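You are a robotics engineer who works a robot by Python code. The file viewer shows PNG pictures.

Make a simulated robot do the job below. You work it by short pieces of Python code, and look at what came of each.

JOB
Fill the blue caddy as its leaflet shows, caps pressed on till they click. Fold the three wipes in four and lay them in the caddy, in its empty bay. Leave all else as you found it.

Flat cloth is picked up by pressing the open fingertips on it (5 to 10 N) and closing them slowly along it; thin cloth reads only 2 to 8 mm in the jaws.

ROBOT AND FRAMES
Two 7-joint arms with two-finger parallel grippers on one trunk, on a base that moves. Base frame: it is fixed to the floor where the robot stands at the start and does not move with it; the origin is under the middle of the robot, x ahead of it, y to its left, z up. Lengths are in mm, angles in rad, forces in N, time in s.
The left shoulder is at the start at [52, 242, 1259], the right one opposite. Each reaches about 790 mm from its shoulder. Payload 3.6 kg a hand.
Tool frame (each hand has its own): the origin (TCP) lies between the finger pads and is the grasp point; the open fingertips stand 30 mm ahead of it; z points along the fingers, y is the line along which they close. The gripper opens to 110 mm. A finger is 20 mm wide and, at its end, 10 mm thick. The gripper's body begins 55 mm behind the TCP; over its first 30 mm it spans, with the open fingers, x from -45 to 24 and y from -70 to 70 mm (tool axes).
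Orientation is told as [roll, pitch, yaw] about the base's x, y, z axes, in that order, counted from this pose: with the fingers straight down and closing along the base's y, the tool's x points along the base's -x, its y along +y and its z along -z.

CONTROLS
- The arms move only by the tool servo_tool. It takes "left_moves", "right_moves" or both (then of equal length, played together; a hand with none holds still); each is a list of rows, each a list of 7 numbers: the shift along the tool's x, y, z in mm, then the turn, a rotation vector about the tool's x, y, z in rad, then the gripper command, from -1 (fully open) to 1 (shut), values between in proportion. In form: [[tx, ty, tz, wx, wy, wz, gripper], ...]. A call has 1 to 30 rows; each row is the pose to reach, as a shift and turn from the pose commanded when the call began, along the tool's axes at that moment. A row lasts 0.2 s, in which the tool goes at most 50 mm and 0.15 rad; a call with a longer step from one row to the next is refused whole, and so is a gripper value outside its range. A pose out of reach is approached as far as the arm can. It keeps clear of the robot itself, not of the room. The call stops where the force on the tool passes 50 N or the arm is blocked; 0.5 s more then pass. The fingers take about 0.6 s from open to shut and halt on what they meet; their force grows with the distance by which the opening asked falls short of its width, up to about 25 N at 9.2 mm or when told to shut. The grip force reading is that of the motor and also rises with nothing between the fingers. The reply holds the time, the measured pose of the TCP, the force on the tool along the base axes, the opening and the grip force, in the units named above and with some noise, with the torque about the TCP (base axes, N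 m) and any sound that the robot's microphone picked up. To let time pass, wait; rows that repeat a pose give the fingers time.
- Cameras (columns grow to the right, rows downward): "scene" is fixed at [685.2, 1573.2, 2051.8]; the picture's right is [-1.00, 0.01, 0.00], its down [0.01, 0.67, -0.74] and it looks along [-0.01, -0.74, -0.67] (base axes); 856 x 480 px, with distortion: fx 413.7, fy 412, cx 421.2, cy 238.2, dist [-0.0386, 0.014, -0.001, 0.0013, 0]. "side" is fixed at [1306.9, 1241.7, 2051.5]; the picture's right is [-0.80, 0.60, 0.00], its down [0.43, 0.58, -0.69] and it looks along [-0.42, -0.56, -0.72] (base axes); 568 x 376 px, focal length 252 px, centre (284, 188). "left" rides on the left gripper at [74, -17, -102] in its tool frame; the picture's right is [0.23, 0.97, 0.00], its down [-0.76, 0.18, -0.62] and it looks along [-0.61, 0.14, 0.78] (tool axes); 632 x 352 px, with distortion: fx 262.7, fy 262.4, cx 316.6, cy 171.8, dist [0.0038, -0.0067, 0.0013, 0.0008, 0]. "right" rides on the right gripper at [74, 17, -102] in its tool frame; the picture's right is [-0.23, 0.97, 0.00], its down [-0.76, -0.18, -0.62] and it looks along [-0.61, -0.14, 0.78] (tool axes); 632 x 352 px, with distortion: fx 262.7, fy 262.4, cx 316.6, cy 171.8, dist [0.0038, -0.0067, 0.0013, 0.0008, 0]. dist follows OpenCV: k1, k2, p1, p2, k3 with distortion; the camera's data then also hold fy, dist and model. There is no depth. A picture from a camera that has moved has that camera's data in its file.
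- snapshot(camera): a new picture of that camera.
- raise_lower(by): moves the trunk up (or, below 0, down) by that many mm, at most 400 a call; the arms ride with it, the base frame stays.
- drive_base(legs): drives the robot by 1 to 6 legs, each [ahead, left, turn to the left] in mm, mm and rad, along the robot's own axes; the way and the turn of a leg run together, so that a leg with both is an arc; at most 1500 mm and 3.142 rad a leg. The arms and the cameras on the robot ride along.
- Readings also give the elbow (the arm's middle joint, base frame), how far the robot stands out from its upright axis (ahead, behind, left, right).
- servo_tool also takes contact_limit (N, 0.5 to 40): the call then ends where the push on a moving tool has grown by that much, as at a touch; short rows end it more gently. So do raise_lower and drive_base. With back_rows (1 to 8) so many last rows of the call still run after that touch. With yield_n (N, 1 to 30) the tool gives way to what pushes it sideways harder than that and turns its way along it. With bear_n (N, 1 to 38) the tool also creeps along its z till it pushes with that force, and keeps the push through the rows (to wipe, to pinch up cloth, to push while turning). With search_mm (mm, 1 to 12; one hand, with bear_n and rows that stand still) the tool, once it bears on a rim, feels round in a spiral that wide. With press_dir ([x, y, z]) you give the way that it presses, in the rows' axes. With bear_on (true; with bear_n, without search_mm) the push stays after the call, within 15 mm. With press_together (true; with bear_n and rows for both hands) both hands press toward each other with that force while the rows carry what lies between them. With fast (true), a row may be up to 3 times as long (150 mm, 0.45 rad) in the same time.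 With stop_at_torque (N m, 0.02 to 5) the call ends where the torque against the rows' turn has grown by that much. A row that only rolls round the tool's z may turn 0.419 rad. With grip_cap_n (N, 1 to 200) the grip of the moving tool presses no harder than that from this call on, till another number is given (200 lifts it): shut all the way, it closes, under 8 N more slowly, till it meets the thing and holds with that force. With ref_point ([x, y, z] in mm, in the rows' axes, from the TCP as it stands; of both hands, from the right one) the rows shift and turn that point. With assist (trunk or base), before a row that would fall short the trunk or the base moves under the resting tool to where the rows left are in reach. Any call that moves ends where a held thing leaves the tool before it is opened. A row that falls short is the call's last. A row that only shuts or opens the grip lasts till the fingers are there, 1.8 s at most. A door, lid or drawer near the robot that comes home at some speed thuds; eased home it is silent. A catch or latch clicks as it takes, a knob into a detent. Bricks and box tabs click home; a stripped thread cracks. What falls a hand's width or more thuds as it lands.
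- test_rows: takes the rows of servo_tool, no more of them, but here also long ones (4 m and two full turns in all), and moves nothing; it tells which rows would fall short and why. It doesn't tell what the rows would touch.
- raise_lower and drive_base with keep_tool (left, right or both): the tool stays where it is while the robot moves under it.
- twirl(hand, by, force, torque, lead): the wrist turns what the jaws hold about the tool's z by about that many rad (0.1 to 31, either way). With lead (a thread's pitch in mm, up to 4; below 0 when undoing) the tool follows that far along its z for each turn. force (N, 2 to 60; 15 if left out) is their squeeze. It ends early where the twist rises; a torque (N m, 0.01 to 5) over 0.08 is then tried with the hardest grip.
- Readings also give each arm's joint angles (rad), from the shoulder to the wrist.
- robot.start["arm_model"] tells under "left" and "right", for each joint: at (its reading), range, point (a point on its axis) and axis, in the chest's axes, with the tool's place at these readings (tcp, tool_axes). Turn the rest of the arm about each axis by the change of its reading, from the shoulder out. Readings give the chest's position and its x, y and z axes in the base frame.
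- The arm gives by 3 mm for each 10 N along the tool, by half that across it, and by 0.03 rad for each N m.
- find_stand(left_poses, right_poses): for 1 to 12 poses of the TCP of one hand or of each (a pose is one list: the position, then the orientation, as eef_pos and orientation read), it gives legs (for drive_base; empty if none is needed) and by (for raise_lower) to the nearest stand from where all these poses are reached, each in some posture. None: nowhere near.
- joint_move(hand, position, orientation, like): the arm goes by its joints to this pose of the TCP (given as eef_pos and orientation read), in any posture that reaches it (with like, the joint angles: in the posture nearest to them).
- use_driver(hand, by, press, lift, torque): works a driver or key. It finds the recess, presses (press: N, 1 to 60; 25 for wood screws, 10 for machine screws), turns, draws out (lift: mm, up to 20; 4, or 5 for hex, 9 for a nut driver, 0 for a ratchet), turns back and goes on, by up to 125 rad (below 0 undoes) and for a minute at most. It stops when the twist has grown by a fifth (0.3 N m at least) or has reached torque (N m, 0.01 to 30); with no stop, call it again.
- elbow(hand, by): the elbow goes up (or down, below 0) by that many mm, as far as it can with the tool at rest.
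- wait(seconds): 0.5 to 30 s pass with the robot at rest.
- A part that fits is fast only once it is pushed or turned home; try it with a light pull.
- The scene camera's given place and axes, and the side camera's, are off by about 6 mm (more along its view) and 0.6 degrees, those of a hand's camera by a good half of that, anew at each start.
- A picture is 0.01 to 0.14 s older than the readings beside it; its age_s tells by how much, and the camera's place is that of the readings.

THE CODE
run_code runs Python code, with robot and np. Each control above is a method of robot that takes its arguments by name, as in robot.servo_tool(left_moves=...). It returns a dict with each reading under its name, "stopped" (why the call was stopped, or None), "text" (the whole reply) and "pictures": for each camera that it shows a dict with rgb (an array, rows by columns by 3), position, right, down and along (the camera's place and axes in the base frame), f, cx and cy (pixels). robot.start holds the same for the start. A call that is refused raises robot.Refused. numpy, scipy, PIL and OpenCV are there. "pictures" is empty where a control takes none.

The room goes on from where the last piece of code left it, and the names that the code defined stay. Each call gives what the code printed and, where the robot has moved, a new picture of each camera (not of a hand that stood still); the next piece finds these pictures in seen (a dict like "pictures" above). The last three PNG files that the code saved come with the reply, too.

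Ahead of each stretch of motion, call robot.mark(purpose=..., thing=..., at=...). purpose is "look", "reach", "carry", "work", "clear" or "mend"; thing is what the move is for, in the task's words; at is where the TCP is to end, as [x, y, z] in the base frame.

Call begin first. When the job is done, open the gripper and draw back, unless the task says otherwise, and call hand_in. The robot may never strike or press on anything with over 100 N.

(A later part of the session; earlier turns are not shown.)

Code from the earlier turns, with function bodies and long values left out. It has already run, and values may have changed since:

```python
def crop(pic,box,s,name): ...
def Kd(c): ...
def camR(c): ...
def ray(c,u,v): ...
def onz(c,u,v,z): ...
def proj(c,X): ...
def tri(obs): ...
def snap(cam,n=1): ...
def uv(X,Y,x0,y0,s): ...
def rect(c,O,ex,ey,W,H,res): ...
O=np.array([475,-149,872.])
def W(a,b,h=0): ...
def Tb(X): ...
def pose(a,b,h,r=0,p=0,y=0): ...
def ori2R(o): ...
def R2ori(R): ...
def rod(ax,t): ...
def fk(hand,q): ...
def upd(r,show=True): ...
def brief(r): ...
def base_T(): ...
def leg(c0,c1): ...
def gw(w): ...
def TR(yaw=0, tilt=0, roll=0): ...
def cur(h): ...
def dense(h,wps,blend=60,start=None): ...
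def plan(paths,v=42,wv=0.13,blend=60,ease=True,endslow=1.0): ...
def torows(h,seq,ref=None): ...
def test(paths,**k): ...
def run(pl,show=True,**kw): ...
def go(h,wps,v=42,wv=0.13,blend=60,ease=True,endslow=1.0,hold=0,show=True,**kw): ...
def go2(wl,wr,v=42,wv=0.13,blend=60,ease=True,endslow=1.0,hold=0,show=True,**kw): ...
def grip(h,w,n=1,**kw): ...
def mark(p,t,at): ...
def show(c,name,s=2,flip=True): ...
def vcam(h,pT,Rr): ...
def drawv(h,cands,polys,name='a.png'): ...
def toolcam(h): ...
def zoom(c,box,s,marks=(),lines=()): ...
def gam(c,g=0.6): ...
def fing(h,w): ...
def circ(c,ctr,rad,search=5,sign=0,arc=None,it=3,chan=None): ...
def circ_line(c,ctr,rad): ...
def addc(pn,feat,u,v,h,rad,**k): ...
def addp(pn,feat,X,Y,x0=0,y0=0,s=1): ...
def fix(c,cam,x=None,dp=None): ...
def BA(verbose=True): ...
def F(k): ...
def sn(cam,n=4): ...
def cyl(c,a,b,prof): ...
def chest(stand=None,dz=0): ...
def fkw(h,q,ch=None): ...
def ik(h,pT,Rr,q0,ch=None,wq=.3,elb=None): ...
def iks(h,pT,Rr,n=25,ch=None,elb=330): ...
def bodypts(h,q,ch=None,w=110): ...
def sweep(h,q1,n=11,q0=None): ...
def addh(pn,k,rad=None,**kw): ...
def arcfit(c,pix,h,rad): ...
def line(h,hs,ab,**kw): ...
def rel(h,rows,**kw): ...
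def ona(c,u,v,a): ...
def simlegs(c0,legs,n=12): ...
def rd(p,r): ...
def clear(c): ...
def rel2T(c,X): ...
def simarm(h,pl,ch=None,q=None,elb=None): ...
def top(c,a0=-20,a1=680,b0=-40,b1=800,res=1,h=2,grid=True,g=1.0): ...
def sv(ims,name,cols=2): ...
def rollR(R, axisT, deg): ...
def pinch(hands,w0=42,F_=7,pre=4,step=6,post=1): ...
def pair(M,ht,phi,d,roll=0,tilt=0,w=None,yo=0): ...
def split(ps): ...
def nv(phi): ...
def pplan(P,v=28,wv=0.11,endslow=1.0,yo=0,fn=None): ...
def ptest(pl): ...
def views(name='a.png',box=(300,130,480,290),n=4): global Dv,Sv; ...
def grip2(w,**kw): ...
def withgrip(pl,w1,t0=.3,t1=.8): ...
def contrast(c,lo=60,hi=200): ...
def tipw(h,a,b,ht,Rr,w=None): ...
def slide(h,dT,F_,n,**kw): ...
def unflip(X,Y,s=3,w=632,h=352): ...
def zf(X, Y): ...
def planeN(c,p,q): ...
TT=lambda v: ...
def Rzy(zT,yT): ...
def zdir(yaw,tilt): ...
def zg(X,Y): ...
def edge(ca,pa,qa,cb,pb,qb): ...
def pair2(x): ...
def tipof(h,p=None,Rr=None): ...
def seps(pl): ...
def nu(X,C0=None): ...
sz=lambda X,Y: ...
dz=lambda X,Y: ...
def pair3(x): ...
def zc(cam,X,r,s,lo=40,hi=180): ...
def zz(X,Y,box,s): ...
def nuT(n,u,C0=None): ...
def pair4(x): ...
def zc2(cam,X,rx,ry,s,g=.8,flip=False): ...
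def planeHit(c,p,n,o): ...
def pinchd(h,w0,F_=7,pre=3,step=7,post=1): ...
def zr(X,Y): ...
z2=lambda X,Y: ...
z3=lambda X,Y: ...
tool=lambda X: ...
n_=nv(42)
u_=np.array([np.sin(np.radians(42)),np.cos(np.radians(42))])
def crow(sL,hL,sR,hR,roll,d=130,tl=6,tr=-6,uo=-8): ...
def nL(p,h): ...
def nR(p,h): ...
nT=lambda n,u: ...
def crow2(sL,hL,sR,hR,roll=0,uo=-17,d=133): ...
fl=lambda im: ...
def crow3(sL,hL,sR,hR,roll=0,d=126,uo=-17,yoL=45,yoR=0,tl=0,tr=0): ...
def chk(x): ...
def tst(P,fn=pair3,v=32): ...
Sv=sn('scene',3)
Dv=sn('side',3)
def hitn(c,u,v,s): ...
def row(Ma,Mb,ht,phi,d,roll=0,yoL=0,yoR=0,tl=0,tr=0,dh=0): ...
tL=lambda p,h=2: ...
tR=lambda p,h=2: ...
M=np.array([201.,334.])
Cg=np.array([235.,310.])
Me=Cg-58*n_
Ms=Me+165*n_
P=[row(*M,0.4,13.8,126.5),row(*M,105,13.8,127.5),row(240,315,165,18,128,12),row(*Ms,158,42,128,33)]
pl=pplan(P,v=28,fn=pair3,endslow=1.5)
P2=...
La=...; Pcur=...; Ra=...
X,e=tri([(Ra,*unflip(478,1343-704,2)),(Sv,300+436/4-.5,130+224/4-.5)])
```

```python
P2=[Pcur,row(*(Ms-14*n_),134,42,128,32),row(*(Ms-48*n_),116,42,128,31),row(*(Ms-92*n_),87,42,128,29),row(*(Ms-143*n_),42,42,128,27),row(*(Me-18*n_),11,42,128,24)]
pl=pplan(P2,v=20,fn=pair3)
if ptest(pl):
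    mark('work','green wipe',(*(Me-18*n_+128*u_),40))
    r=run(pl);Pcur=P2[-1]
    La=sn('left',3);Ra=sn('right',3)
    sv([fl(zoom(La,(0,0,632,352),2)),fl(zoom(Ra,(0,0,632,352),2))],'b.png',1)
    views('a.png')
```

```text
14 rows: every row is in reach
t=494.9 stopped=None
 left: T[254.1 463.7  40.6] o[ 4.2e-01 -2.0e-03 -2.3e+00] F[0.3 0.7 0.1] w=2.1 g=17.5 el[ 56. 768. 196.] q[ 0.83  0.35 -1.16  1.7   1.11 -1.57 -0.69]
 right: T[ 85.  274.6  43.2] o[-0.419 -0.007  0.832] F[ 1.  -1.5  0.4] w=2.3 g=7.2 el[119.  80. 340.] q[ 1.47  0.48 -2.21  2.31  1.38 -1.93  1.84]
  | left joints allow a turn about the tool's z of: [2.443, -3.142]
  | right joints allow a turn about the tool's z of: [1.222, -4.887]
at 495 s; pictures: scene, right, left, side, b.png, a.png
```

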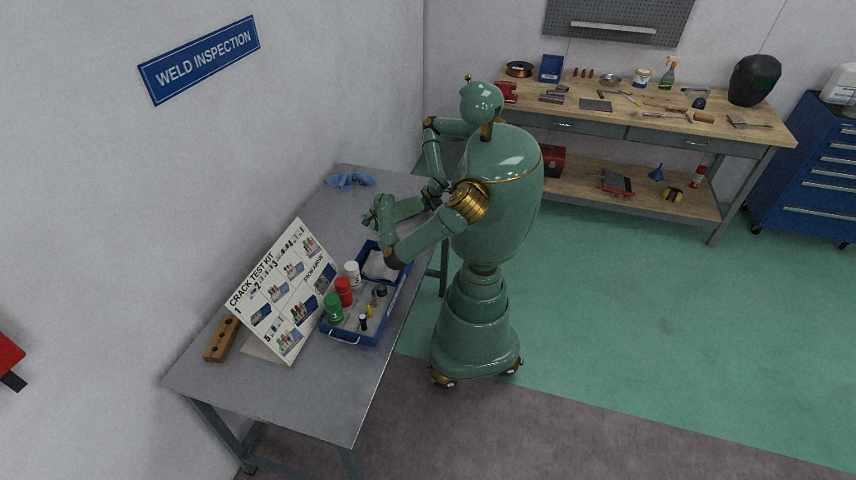

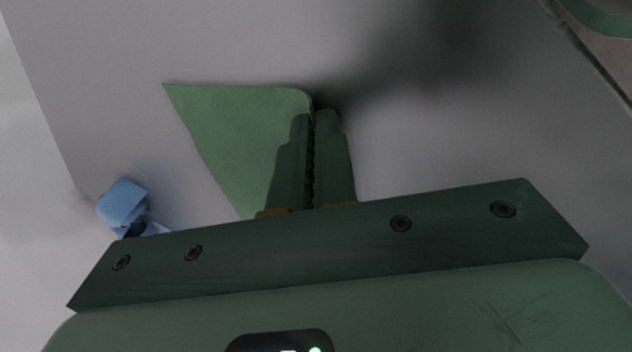

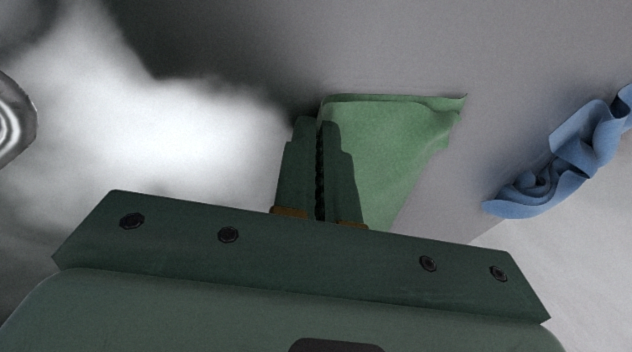

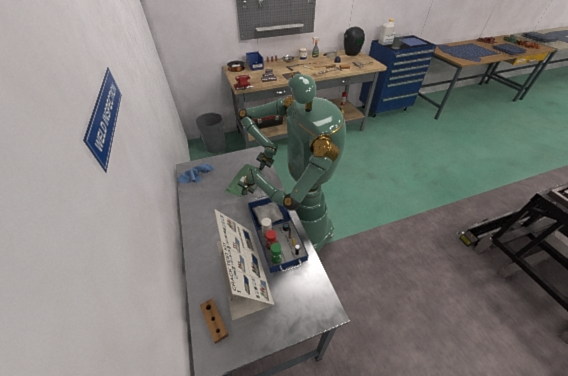

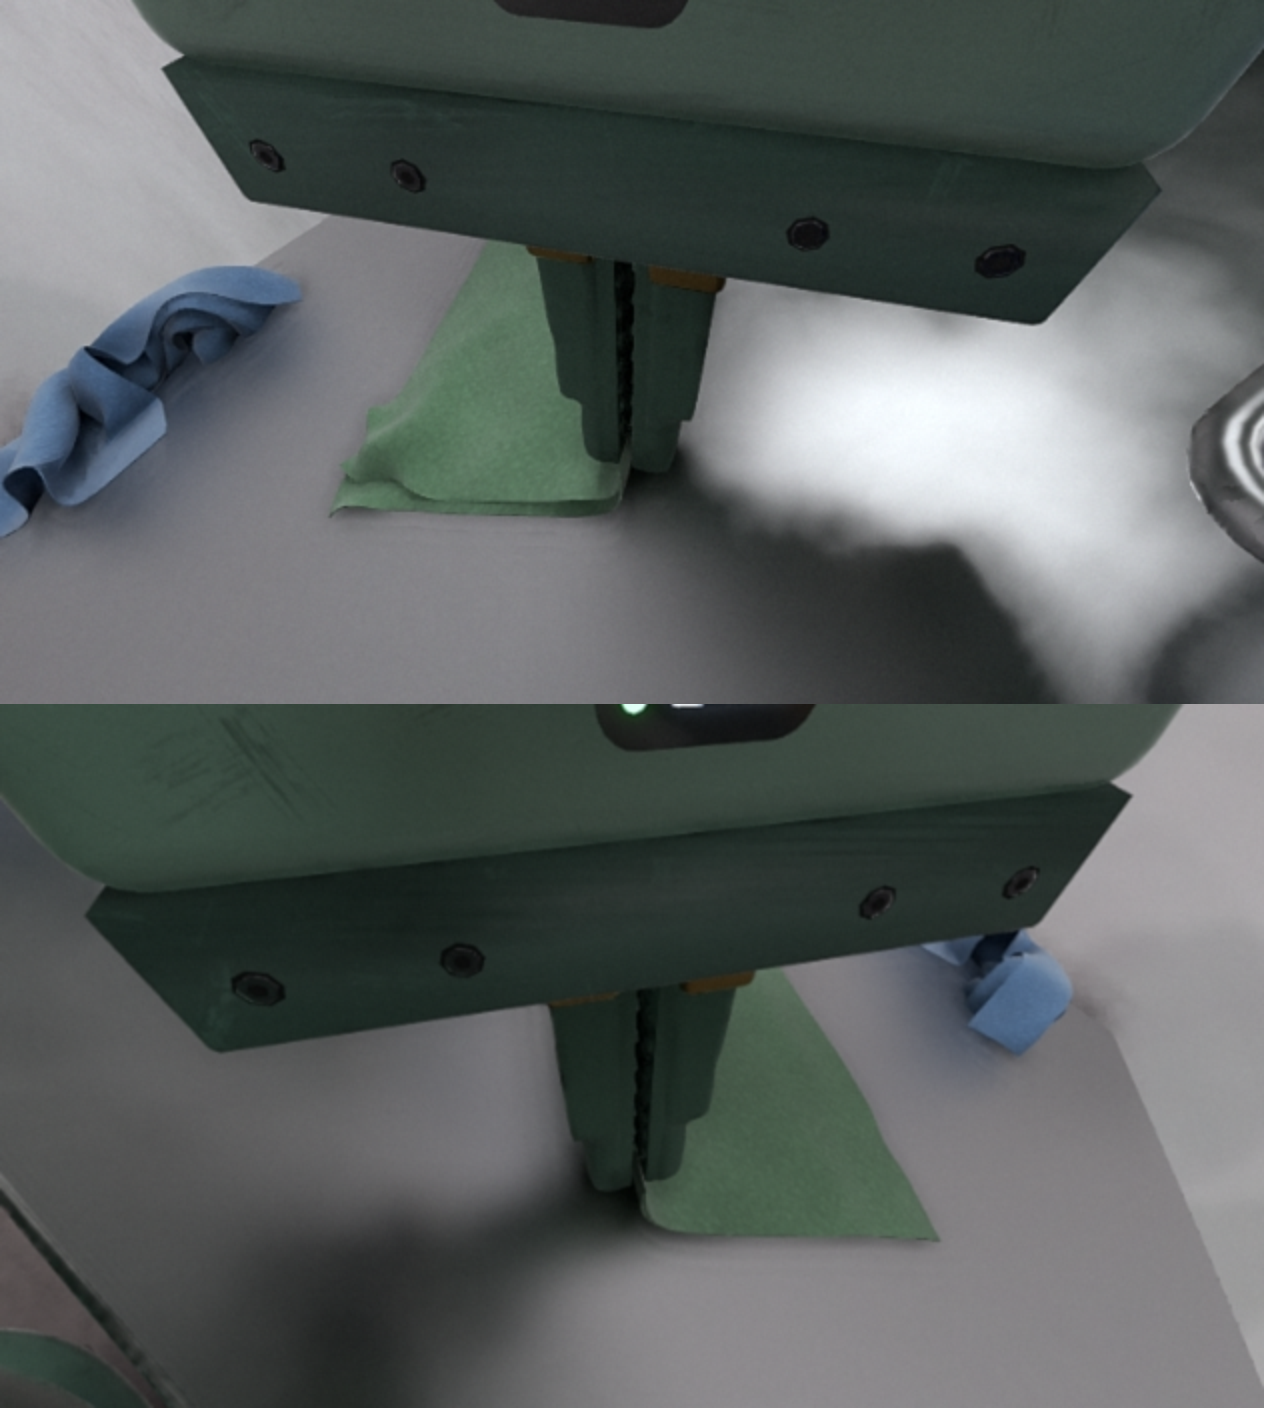

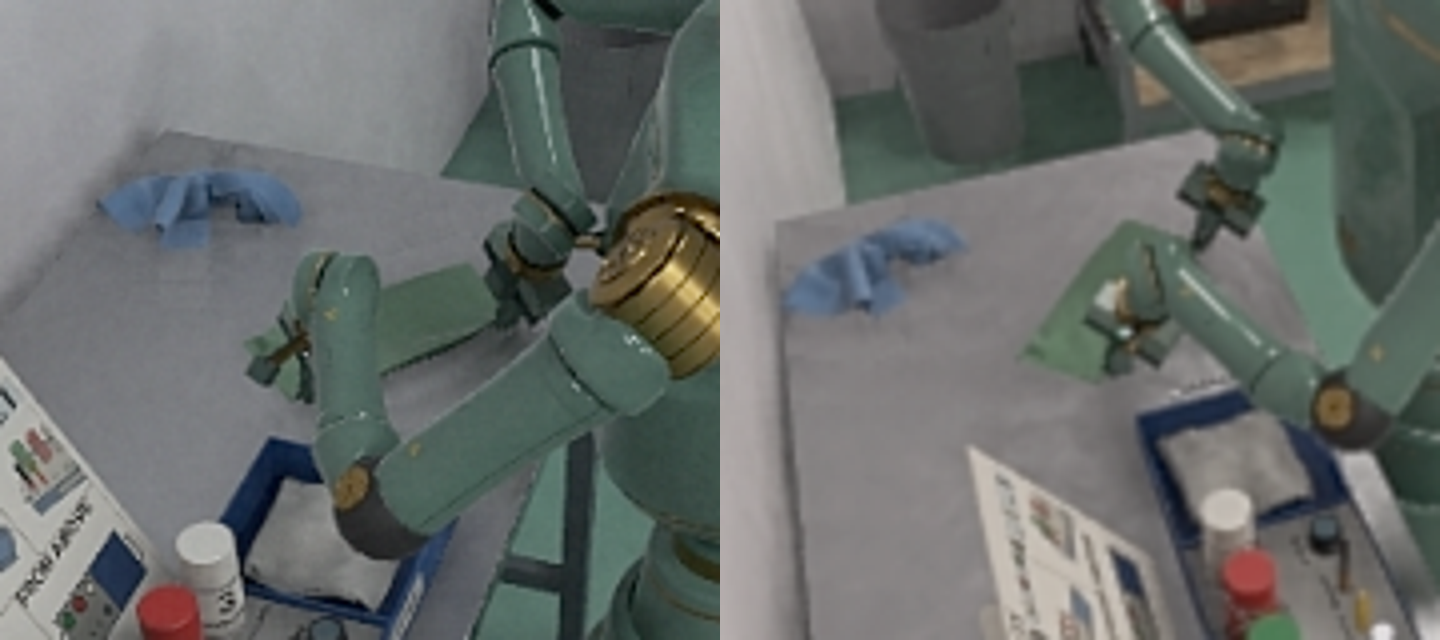

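```python
t2=lambda c,p,h=2:nu(Tb(onz(c,*unflip(*p,2),O[2]+h)),Cg)
print('L low',t2(La,(330,517)),'L top',t2(La,(343,465),8),'L side',t2(La,(560,516)),t2(La,(560,499),6),'R top',t2(Ra,(939,1241-704),4),'R side',t2(Ra,(720,1234-704),5),'far',t2(La,(485,242),4),t2(Ra,(785,972-704),4))
C2=Cg-18*n_
mark('reach','green wipe',(*(C2-60*n_),90))
grip2(17)
P=[Pcur,row(*(Me-20*n_),45,42,128,22),row(*(C2-20*n_),75,0,115,5,0,0,3,1),row(*C2,60,-48,62,0,0,0,7,5)]
pl=withgrip(pplan(P,v=34,wv=.125,fn=pair3),42,.4,.9)
if ptest(pl):
    r=run(pl);Pcur=P[-1]
    La=sn('left');Ra=sn('right')
    sv([fl(zoom(La,(0,0,632,352),3))],'b.png',1);sv([fl(zoom(Ra,(0,0,632,352),3))],'c.png',1)
```

```text
L low [ 49. 151.   2.] L top [ 51. 132.   8.] L side [-53. 145.   2.] [-54. 142.   6.] R top [  51. -155.    4.] R side [ -46. -147.    5.] far [ 58. -16.   4.] [60. -1.  4.]
t=495.5 stopped=None
 left: T[253.9 463.2  40.7] o[ 4.2e-01 -2.0e-03 -2.3e+00] F[0.5 0.8 0.2] w=17.0 g=0.1 el[ 56. 768. 196.] q[ 0.83  0.35 -1.16  1.7   1.11 -1.57 -0.69]
 right: T[ 85.3 274.4  42.8] o[-0.417 -0.007  0.832] F[ 1.2 -1.2  0.3] w=17.2 g=0.1 el[119.  80. 339.] q[ 1.47  0.48 -2.21  2.31  1.38 -1.92  1.84]
  | left joints allow a turn about the tool's z of: [2.443, -3.142]
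  | right joints allow a turn about the tool's z of: [1.222, -4.887]
16 rows: every row is in reach
t=499.2 stopped=None
 left: T[172.4 366.5  93.8] o[-0.002 -0.124 -0.734] F[0.2 0.7 0.1] w=41.2 g=0.1 el[103. 665. 239.] q[ 1.06  0.02 -1.34  1.63  1.59 -2.08  1.43]
 right: T[270.1 279.3  93.9] o[ 0.005 -0.084  2.409] F[ 0.2 -0.4  0.7] w=40.3 g=0.0 el[111.  52. 368.] q[ 1.52  0.59 -1.78  1.58  1.98 -1.52 -0.98]
  | left joints allow a turn about the tool's z of: [4.363, -1.571]
  | right joints allow a turn about the tool's z of: [4.363, -2.094]
at 499 s; pictures: scene, right, left, side, b.png, c.png
```

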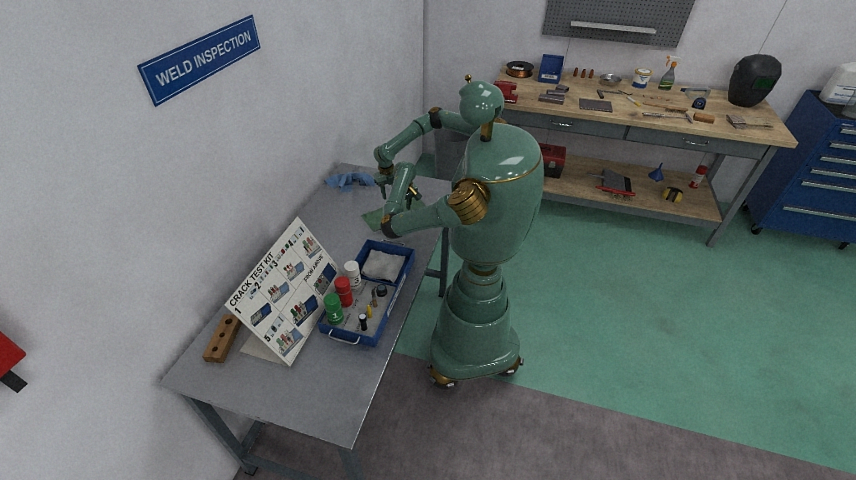

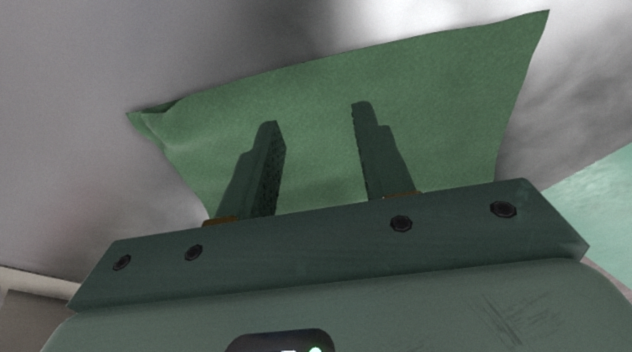

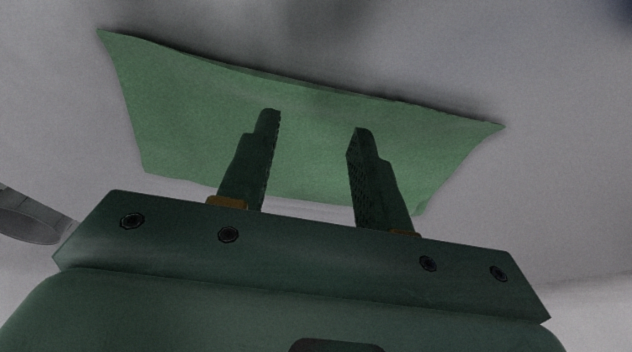

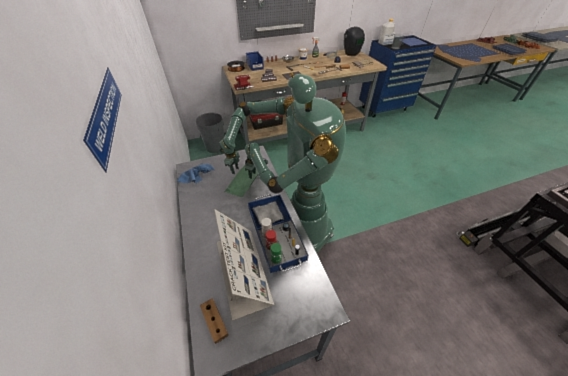

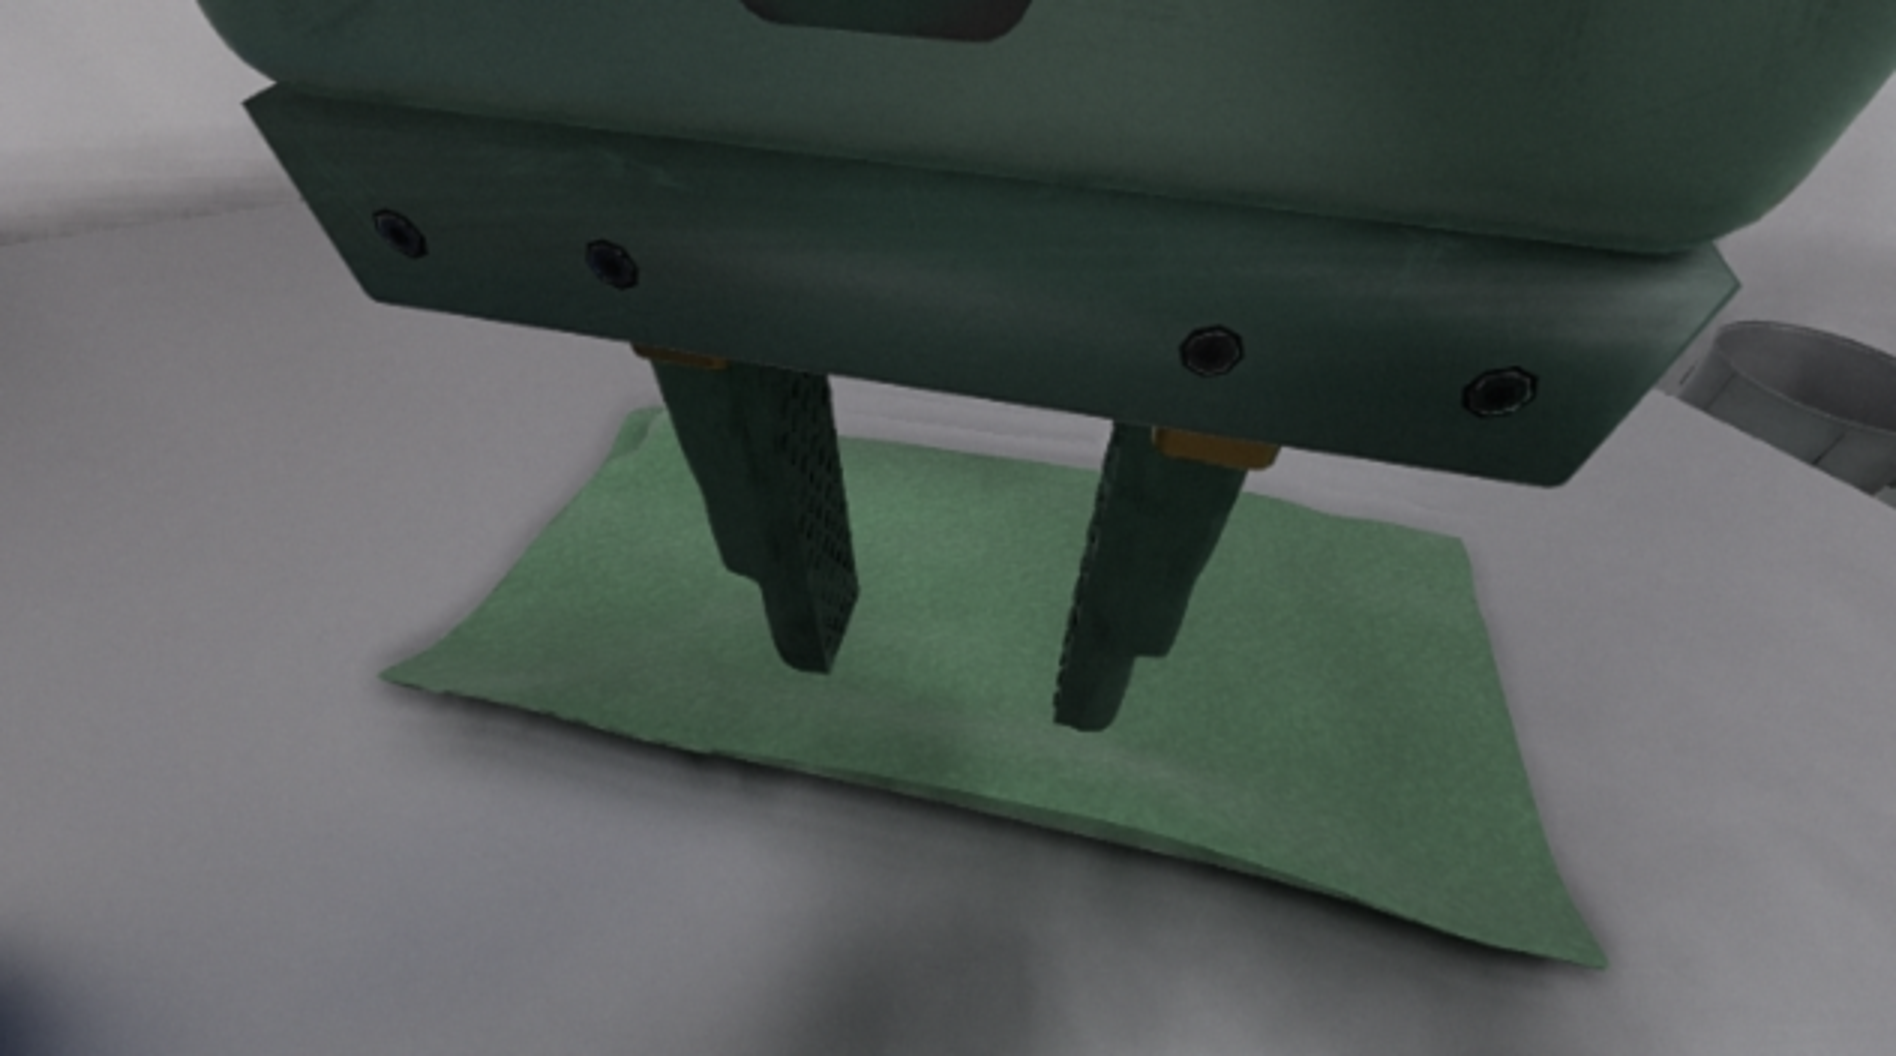

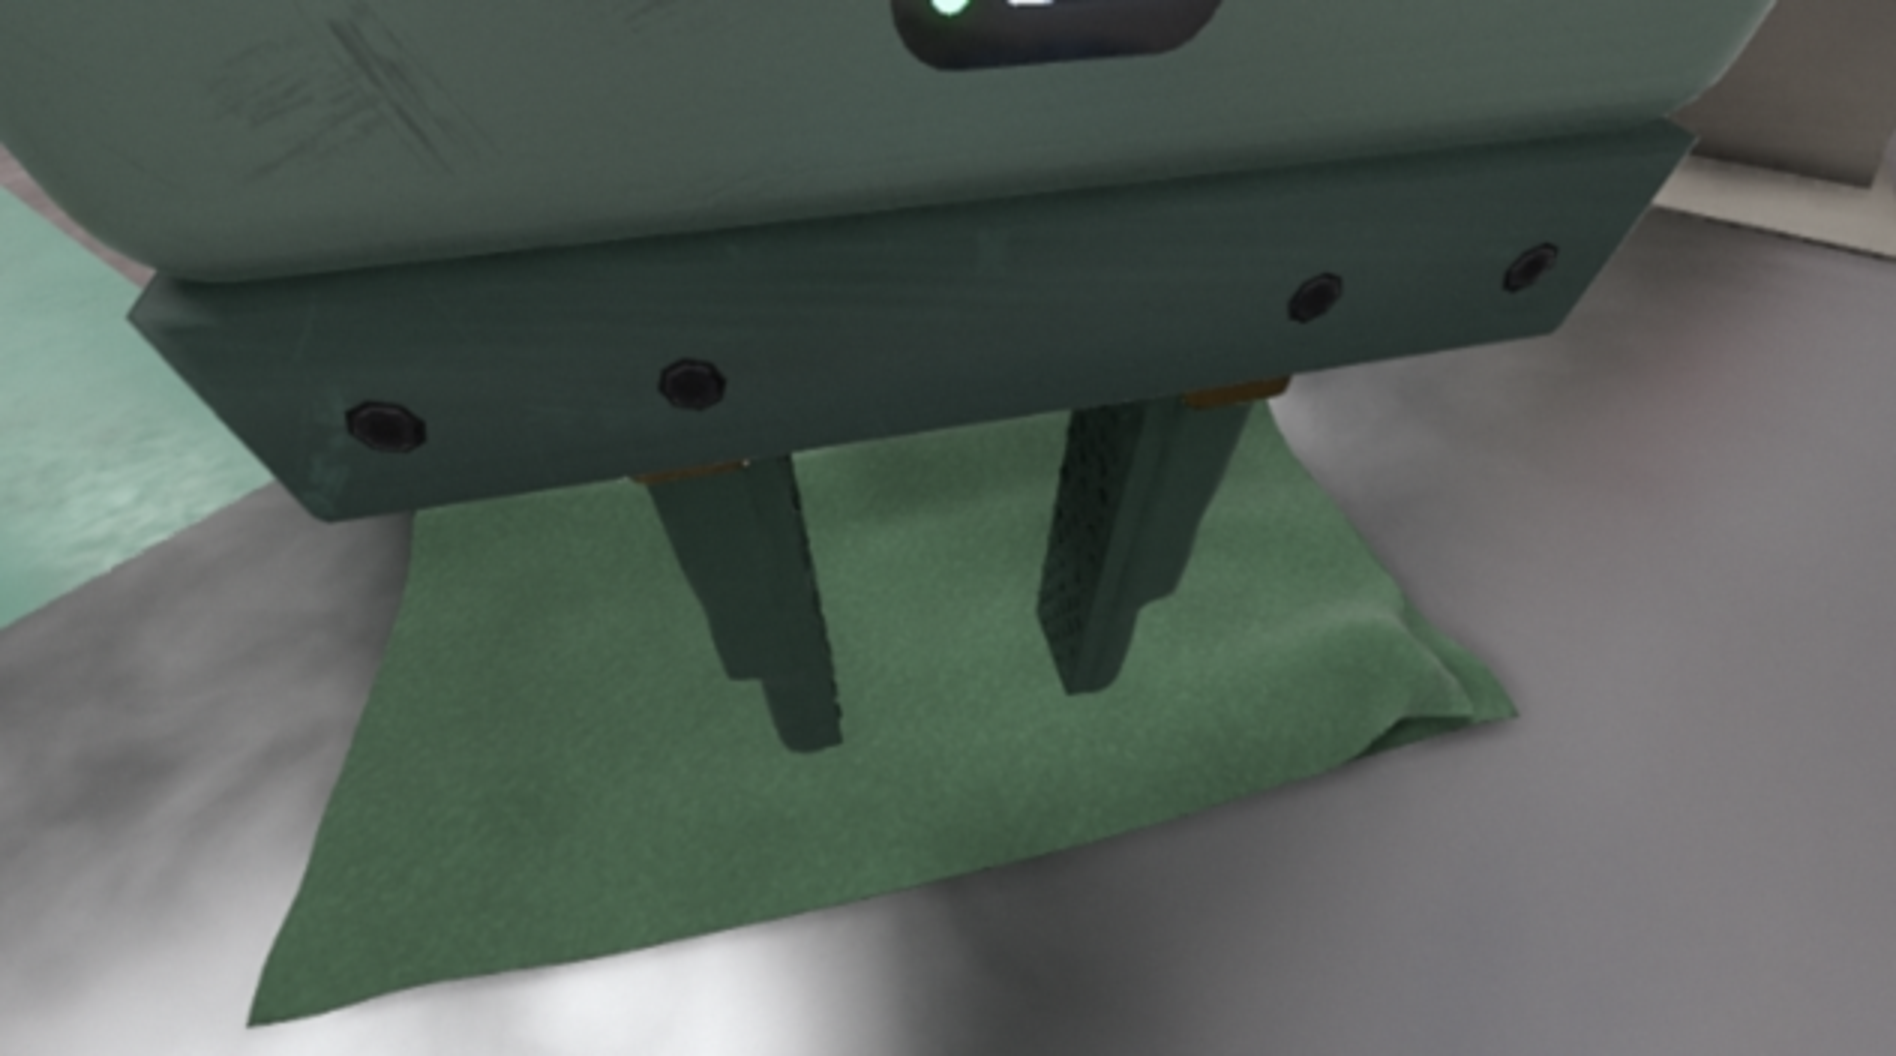

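```python
tL=lambda p,h=2:nu(Tb(onz(La,*unflip(*p),O[2]+h)),Cg);tR=lambda p,h=2:nu(Tb(onz(Ra,*unflip(*p),O[2]+h)),Cg)
print('fold +u',tL((380,677),6),'fold -u',tL((1607,967),6),'fold mid',tL((1000,815),4),'far+u',tL((632,410),3),'far-u',tL((1463,540),3),'sides',tL((480,605),3),tL((1540,820),3),'farmid',tL((950,447),3))
print('R: -u corner',tR((248,1026),3),'+u low',tR((1518,715),2),'+u top',tR((1472,718),6),'edge mid',tR((900,887),3),tR((700,935),3),tR((1100,840),3),'sides',tR((370,700),3),tR((1350,520),3))
sv([top(La,40,420,140,520,.5),top(Ra,40,420,140,520,.5)],'b.png')
```

```text
fold +u [-82. 151.   6.] fold -u [ -84. -148.    6.] fold mid [-80. -16.   4.] far+u [ 49. 151.   3.] far-u [  55. -151.    3.] sides [-52. 145.   3.] [ -48. -146.    3.] farmid [59. 28.  3.]
R: -u corner [  55. -152.    3.] +u low [ 52. 151.   2.] +u top [ 51. 136.   6.] edge mid [ 58. -15.   3.] [ 58. -60.   3.] [58. 33.  3.] sides [ -25. -148.    3.] [-22. 148.   3.]
at 499 s; pictures: b.png
```

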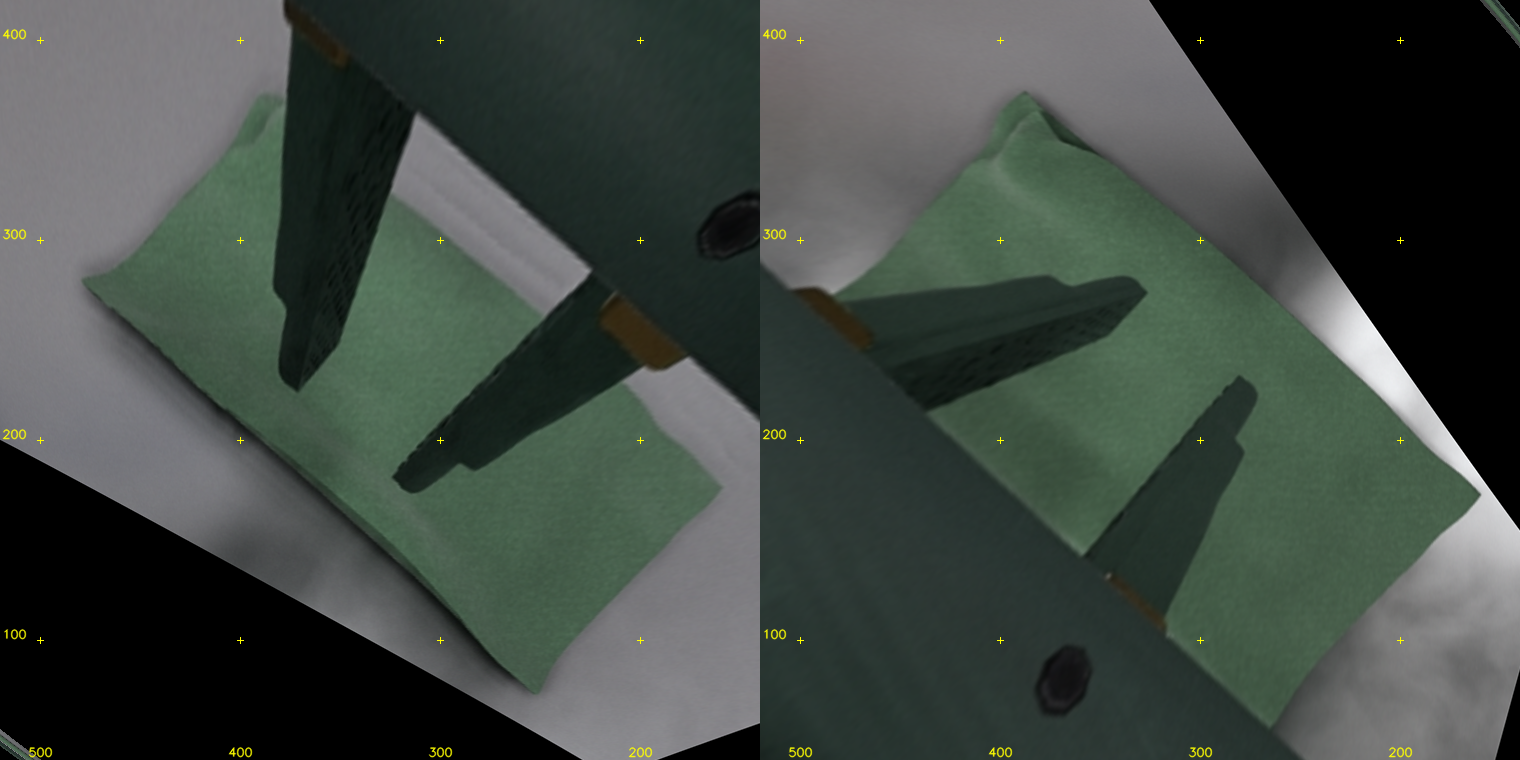

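```python
M2=Cg-9.5*n_+0*u_
mark('reach','green wipe',(*(M2-58*n_),35))
P=[Pcur,row(*M2,26,-48,58.5,0,0,0,5.5,3.5),row(*M2,6,-48,58.5,0,0,0,5,3)]
pl=withgrip(pplan(P,v=22,fn=pair3),44,0,.4)
if ptest(pl):
    r=run(pl,False)
    La=sn('left',1);Ra=sn('right',1);i1=fl(zoom(La,(190,40,450,220),3));i2=fl(zoom(Ra,(190,40,450,220),3))
    mark('work','green wipe',(*(M2-58*n_),31))
    r=pinch(['left','right'],w0=44,F_=8.5,pre=3,step=7,post=1)
    La=sn('left',1);Ra=sn('right',1);sv([i1,i2,fl(zoom(La,(190,40,450,220),3)),fl(zoom(Ra,(190,40,450,220),3))],'b.png')
    print(nu(tipof('left'),Cg),nu(tipof('right'),Cg))
```

```text
5 rows: every row is in reach
t=510.6 stopped=None
 left: T[182.9 356.5  34.3] o[ 0.003 -0.095 -0.737] F[ 1.6 -0.3  6.3] w=2.3 g=6.4 el[ 87. 645. 218.] q[ 0.97 -0.04 -1.36  1.42  1.42 -1.92  1.24]
 right: T[271.9 277.   36.1] o[-0.003 -0.054  2.402] F[-0.7 -0.7 10.9] w=5.2 g=4.3 el[108.  62. 333.] q[ 1.4   0.56 -1.78  1.49  1.83 -1.42 -1.03]
  | left joints allow a turn about the tool's z of: [4.189, -1.92]
  | right joints allow a turn about the tool's z of: [4.363, -1.92]
[-67.  -0.   1.] [48.  0.  2.]
at 511 s; pictures: scene, right, left, side, b.png
```

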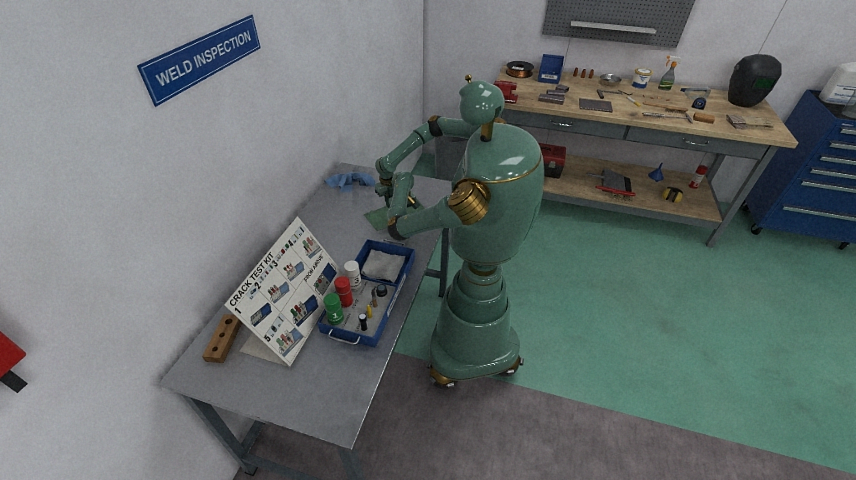

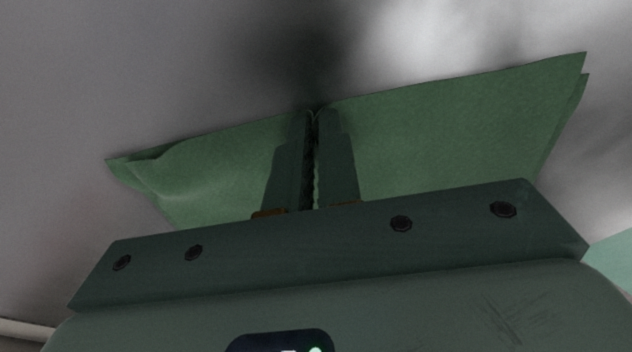

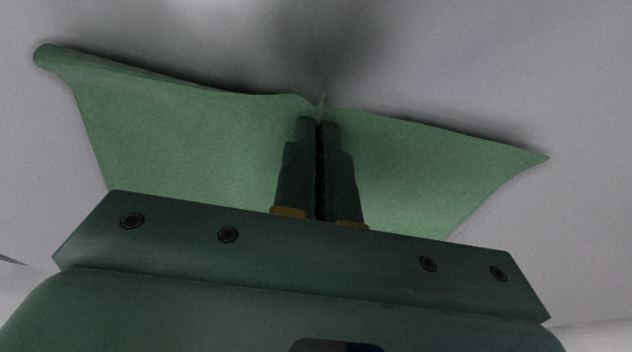

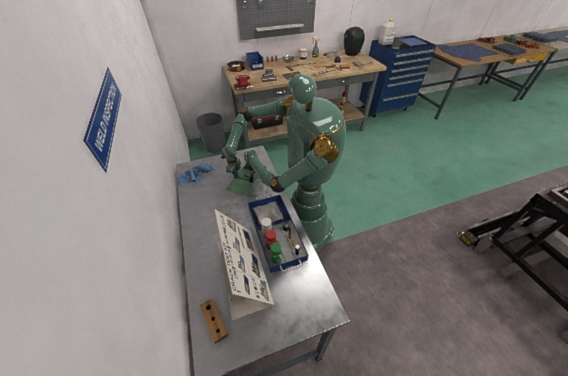

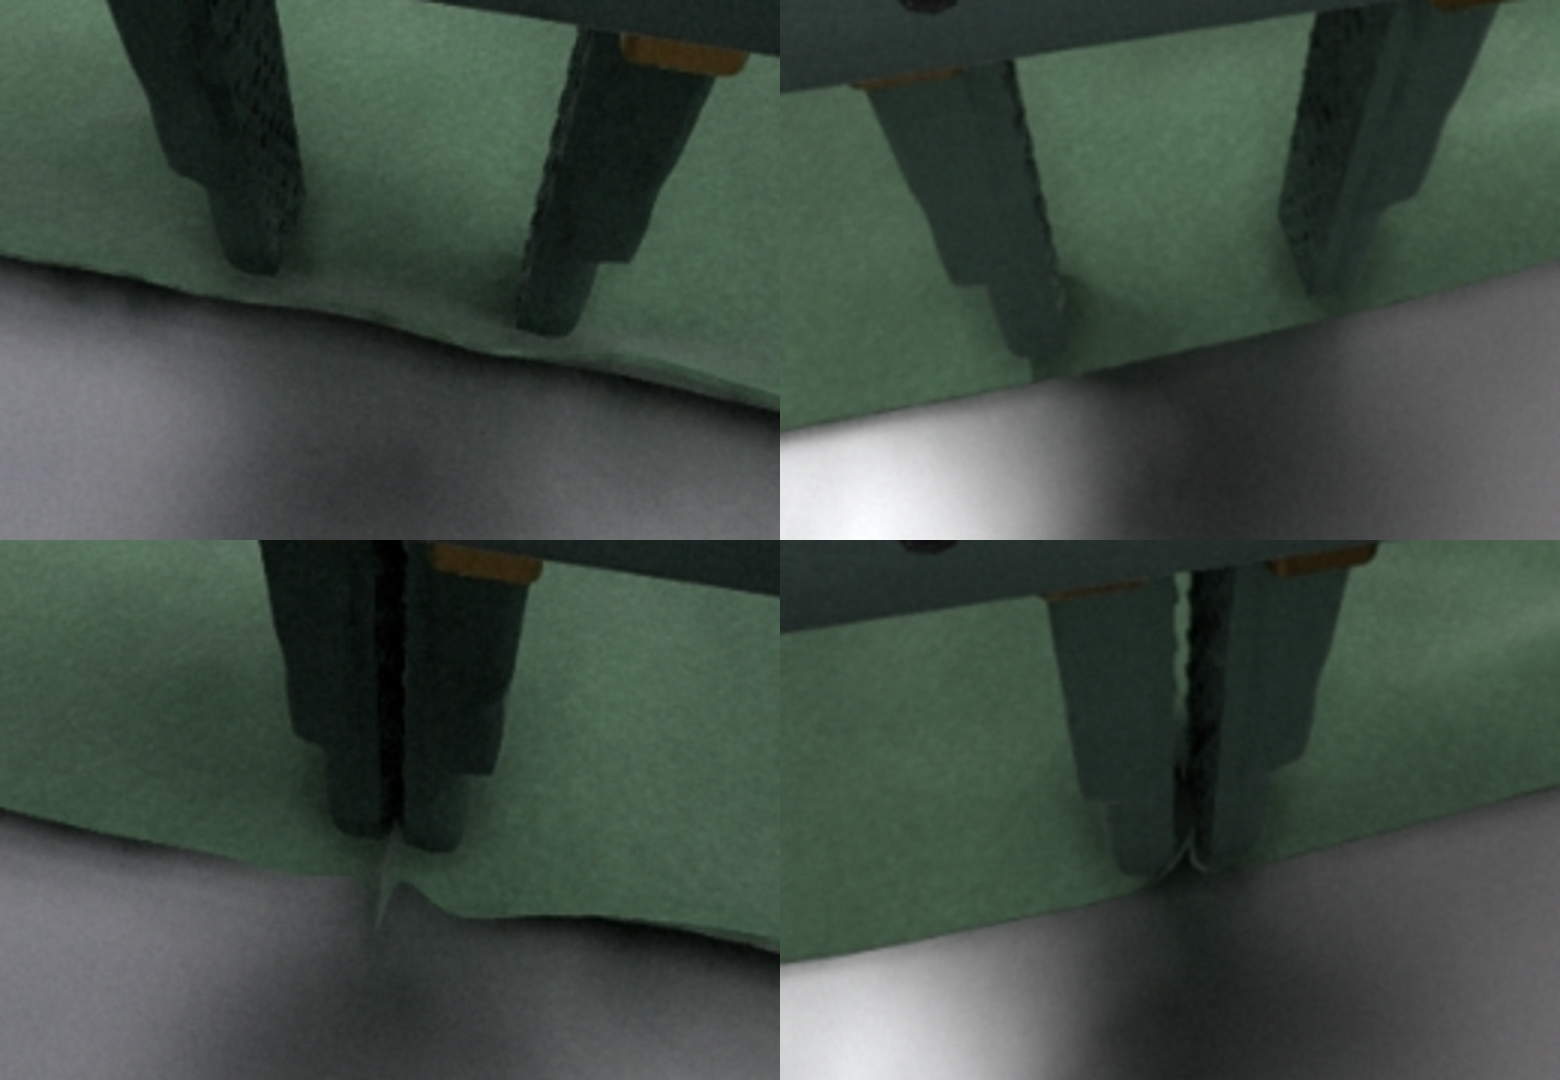

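```python
mark('work','green wipe',(*(M2-58*n_),100))
P=[row(*M2,1.5,-48,57.5,0,0,0,5.3,3.1),row(*M2,70,-48,58,0,0,0,5,3)]
r=run(pplan(P,v=22,fn=pair3));Pcur=P[-1]
La=sn('left',2);Ra=sn('right',2)
sv([fl(zoom(gam(La,.8),(100,0,540,220),3)),fl(zoom(gam(Ra,.8),(100,0,540,220),3))],'b.png',1)
```

```text
t=512.1 stopped=None
 left: T[184.2 357.2  99.2] o[ 0.    -0.084 -0.729] F[0.8 0.9 0.1] w=2.1 g=5.3 el[109. 648. 250.] q[ 1.1  -0.03 -1.33  1.52  1.65 -2.1   1.41]
 right: T[272.1 275.8 101.4] o[ 2.000e-03 -5.200e-02  2.413e+00] F[ 0.  -0.7  0.2] w=2.1 g=24.6 el[109.  49. 370.] q[ 1.53  0.6  -1.76  1.6   1.96 -1.55 -0.96]
  | left joints allow a turn about the tool's z of: [4.363, -1.571]
  | right joints allow a turn about the tool's z of: [4.363, -2.094]
at 512 s; pictures: scene, right, left, side, b.png
```

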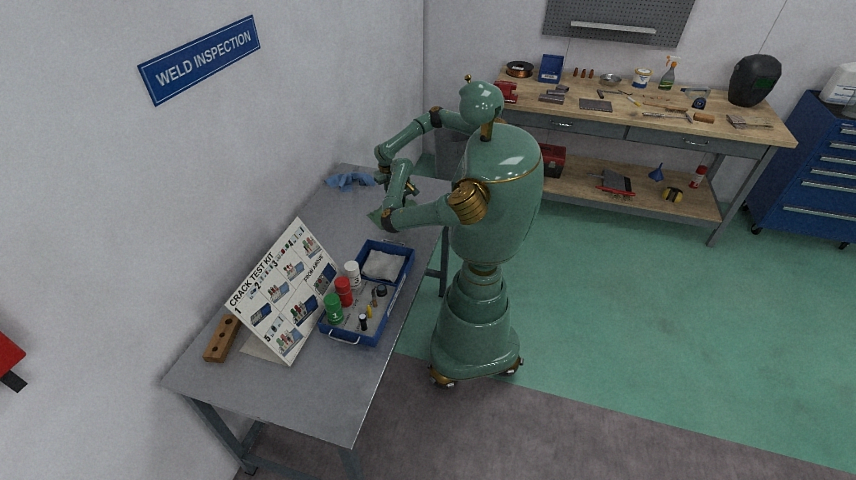

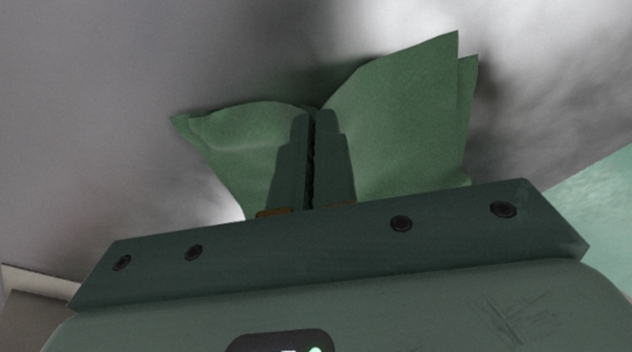

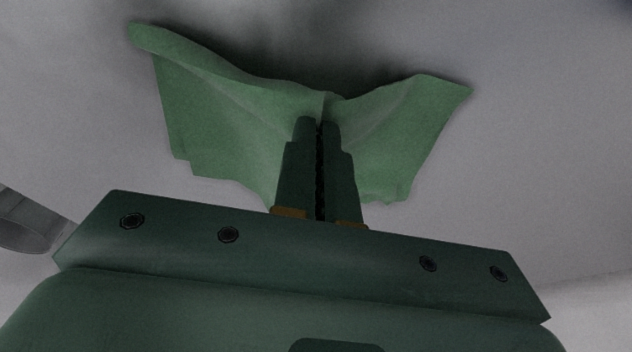

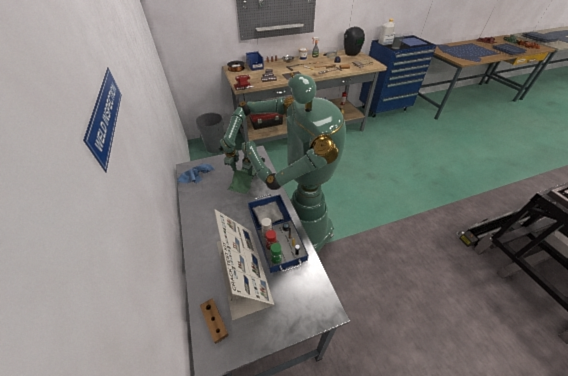

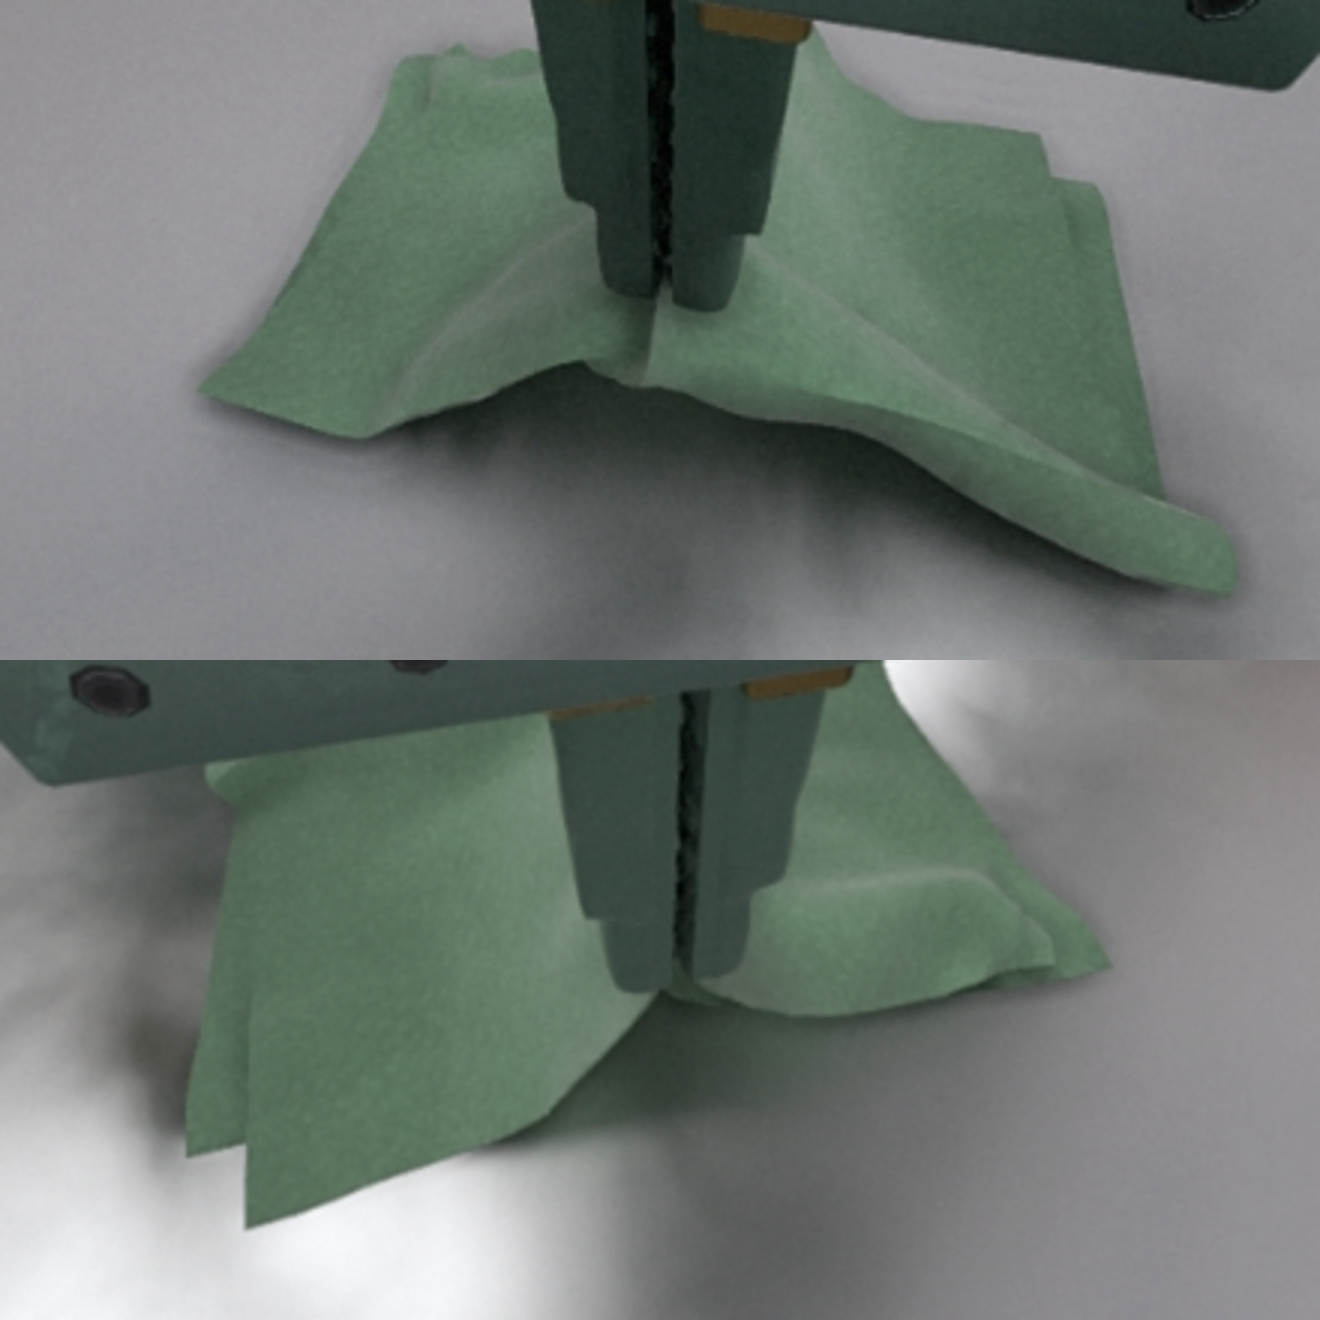

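```python
bb=(100,0,540,220)
q=lambda c,p,h:nu(Tb(onz(c,*zz(*p,bb,3),O[2]+h)),Cg)
print(q(Ra,(187,1157-660),2),q(Ra,(247,1229-660),4),q(Ra,(1112,966-660),2),q(Ra,(1050,965-660),6),q(La,(1230,595),4),q(La,(198,390),4))
P=[Pcur,row(*M2,110,-48,58,0,0,0,5,3),row(225,345,178,-42,58.5,0,0,0,5,3)]
mark('carry','green wipe',(186,388,208))
r=run(pplan(P,v=24,fn=pair3));Pcur=P[-1]
La=sn('left',1);Ra=sn('right',1)
sv([fl(zoom(gam(La,.8),(190,0,450,220),4)),fl(zoom(gam(Ra,.8),(190,0,450,220),4))],'b.png',1)
views('a.png',(340,140,460,260))
```

```text
[  40. -118.    2.] [  60. -101.    4.] [ 43. 126.   2.] [ 41. 107.   6.] [ -78. -129.    4.] [-90. 115.   4.]
t=514.0 stopped=None
 left: T[184.4 389.9 211.4] o[-0.002 -0.084 -0.837] F[ 0.2  0.5 -0.5] w=2.1 g=5.3 el[144. 680. 326.] q[ 1.36  0.07 -1.29  1.71  2.06 -2.26  1.53]
 right: T[265.3 300.9 212.1] o[ 2.000e-03 -5.400e-02  2.306e+00] F[ 0.4 -0.5  0.3] w=2.1 g=24.6 el[113.  54. 436.] q[ 1.77  0.59 -1.75  1.7   2.22 -1.71 -0.7 ]
  | left joints allow a turn about the tool's z of: [4.712, -2.443]
  | right joints allow a turn about the tool's z of: [4.189, -2.967]
at 515 s; pictures: scene, right, left, side, b.png, a.png
```

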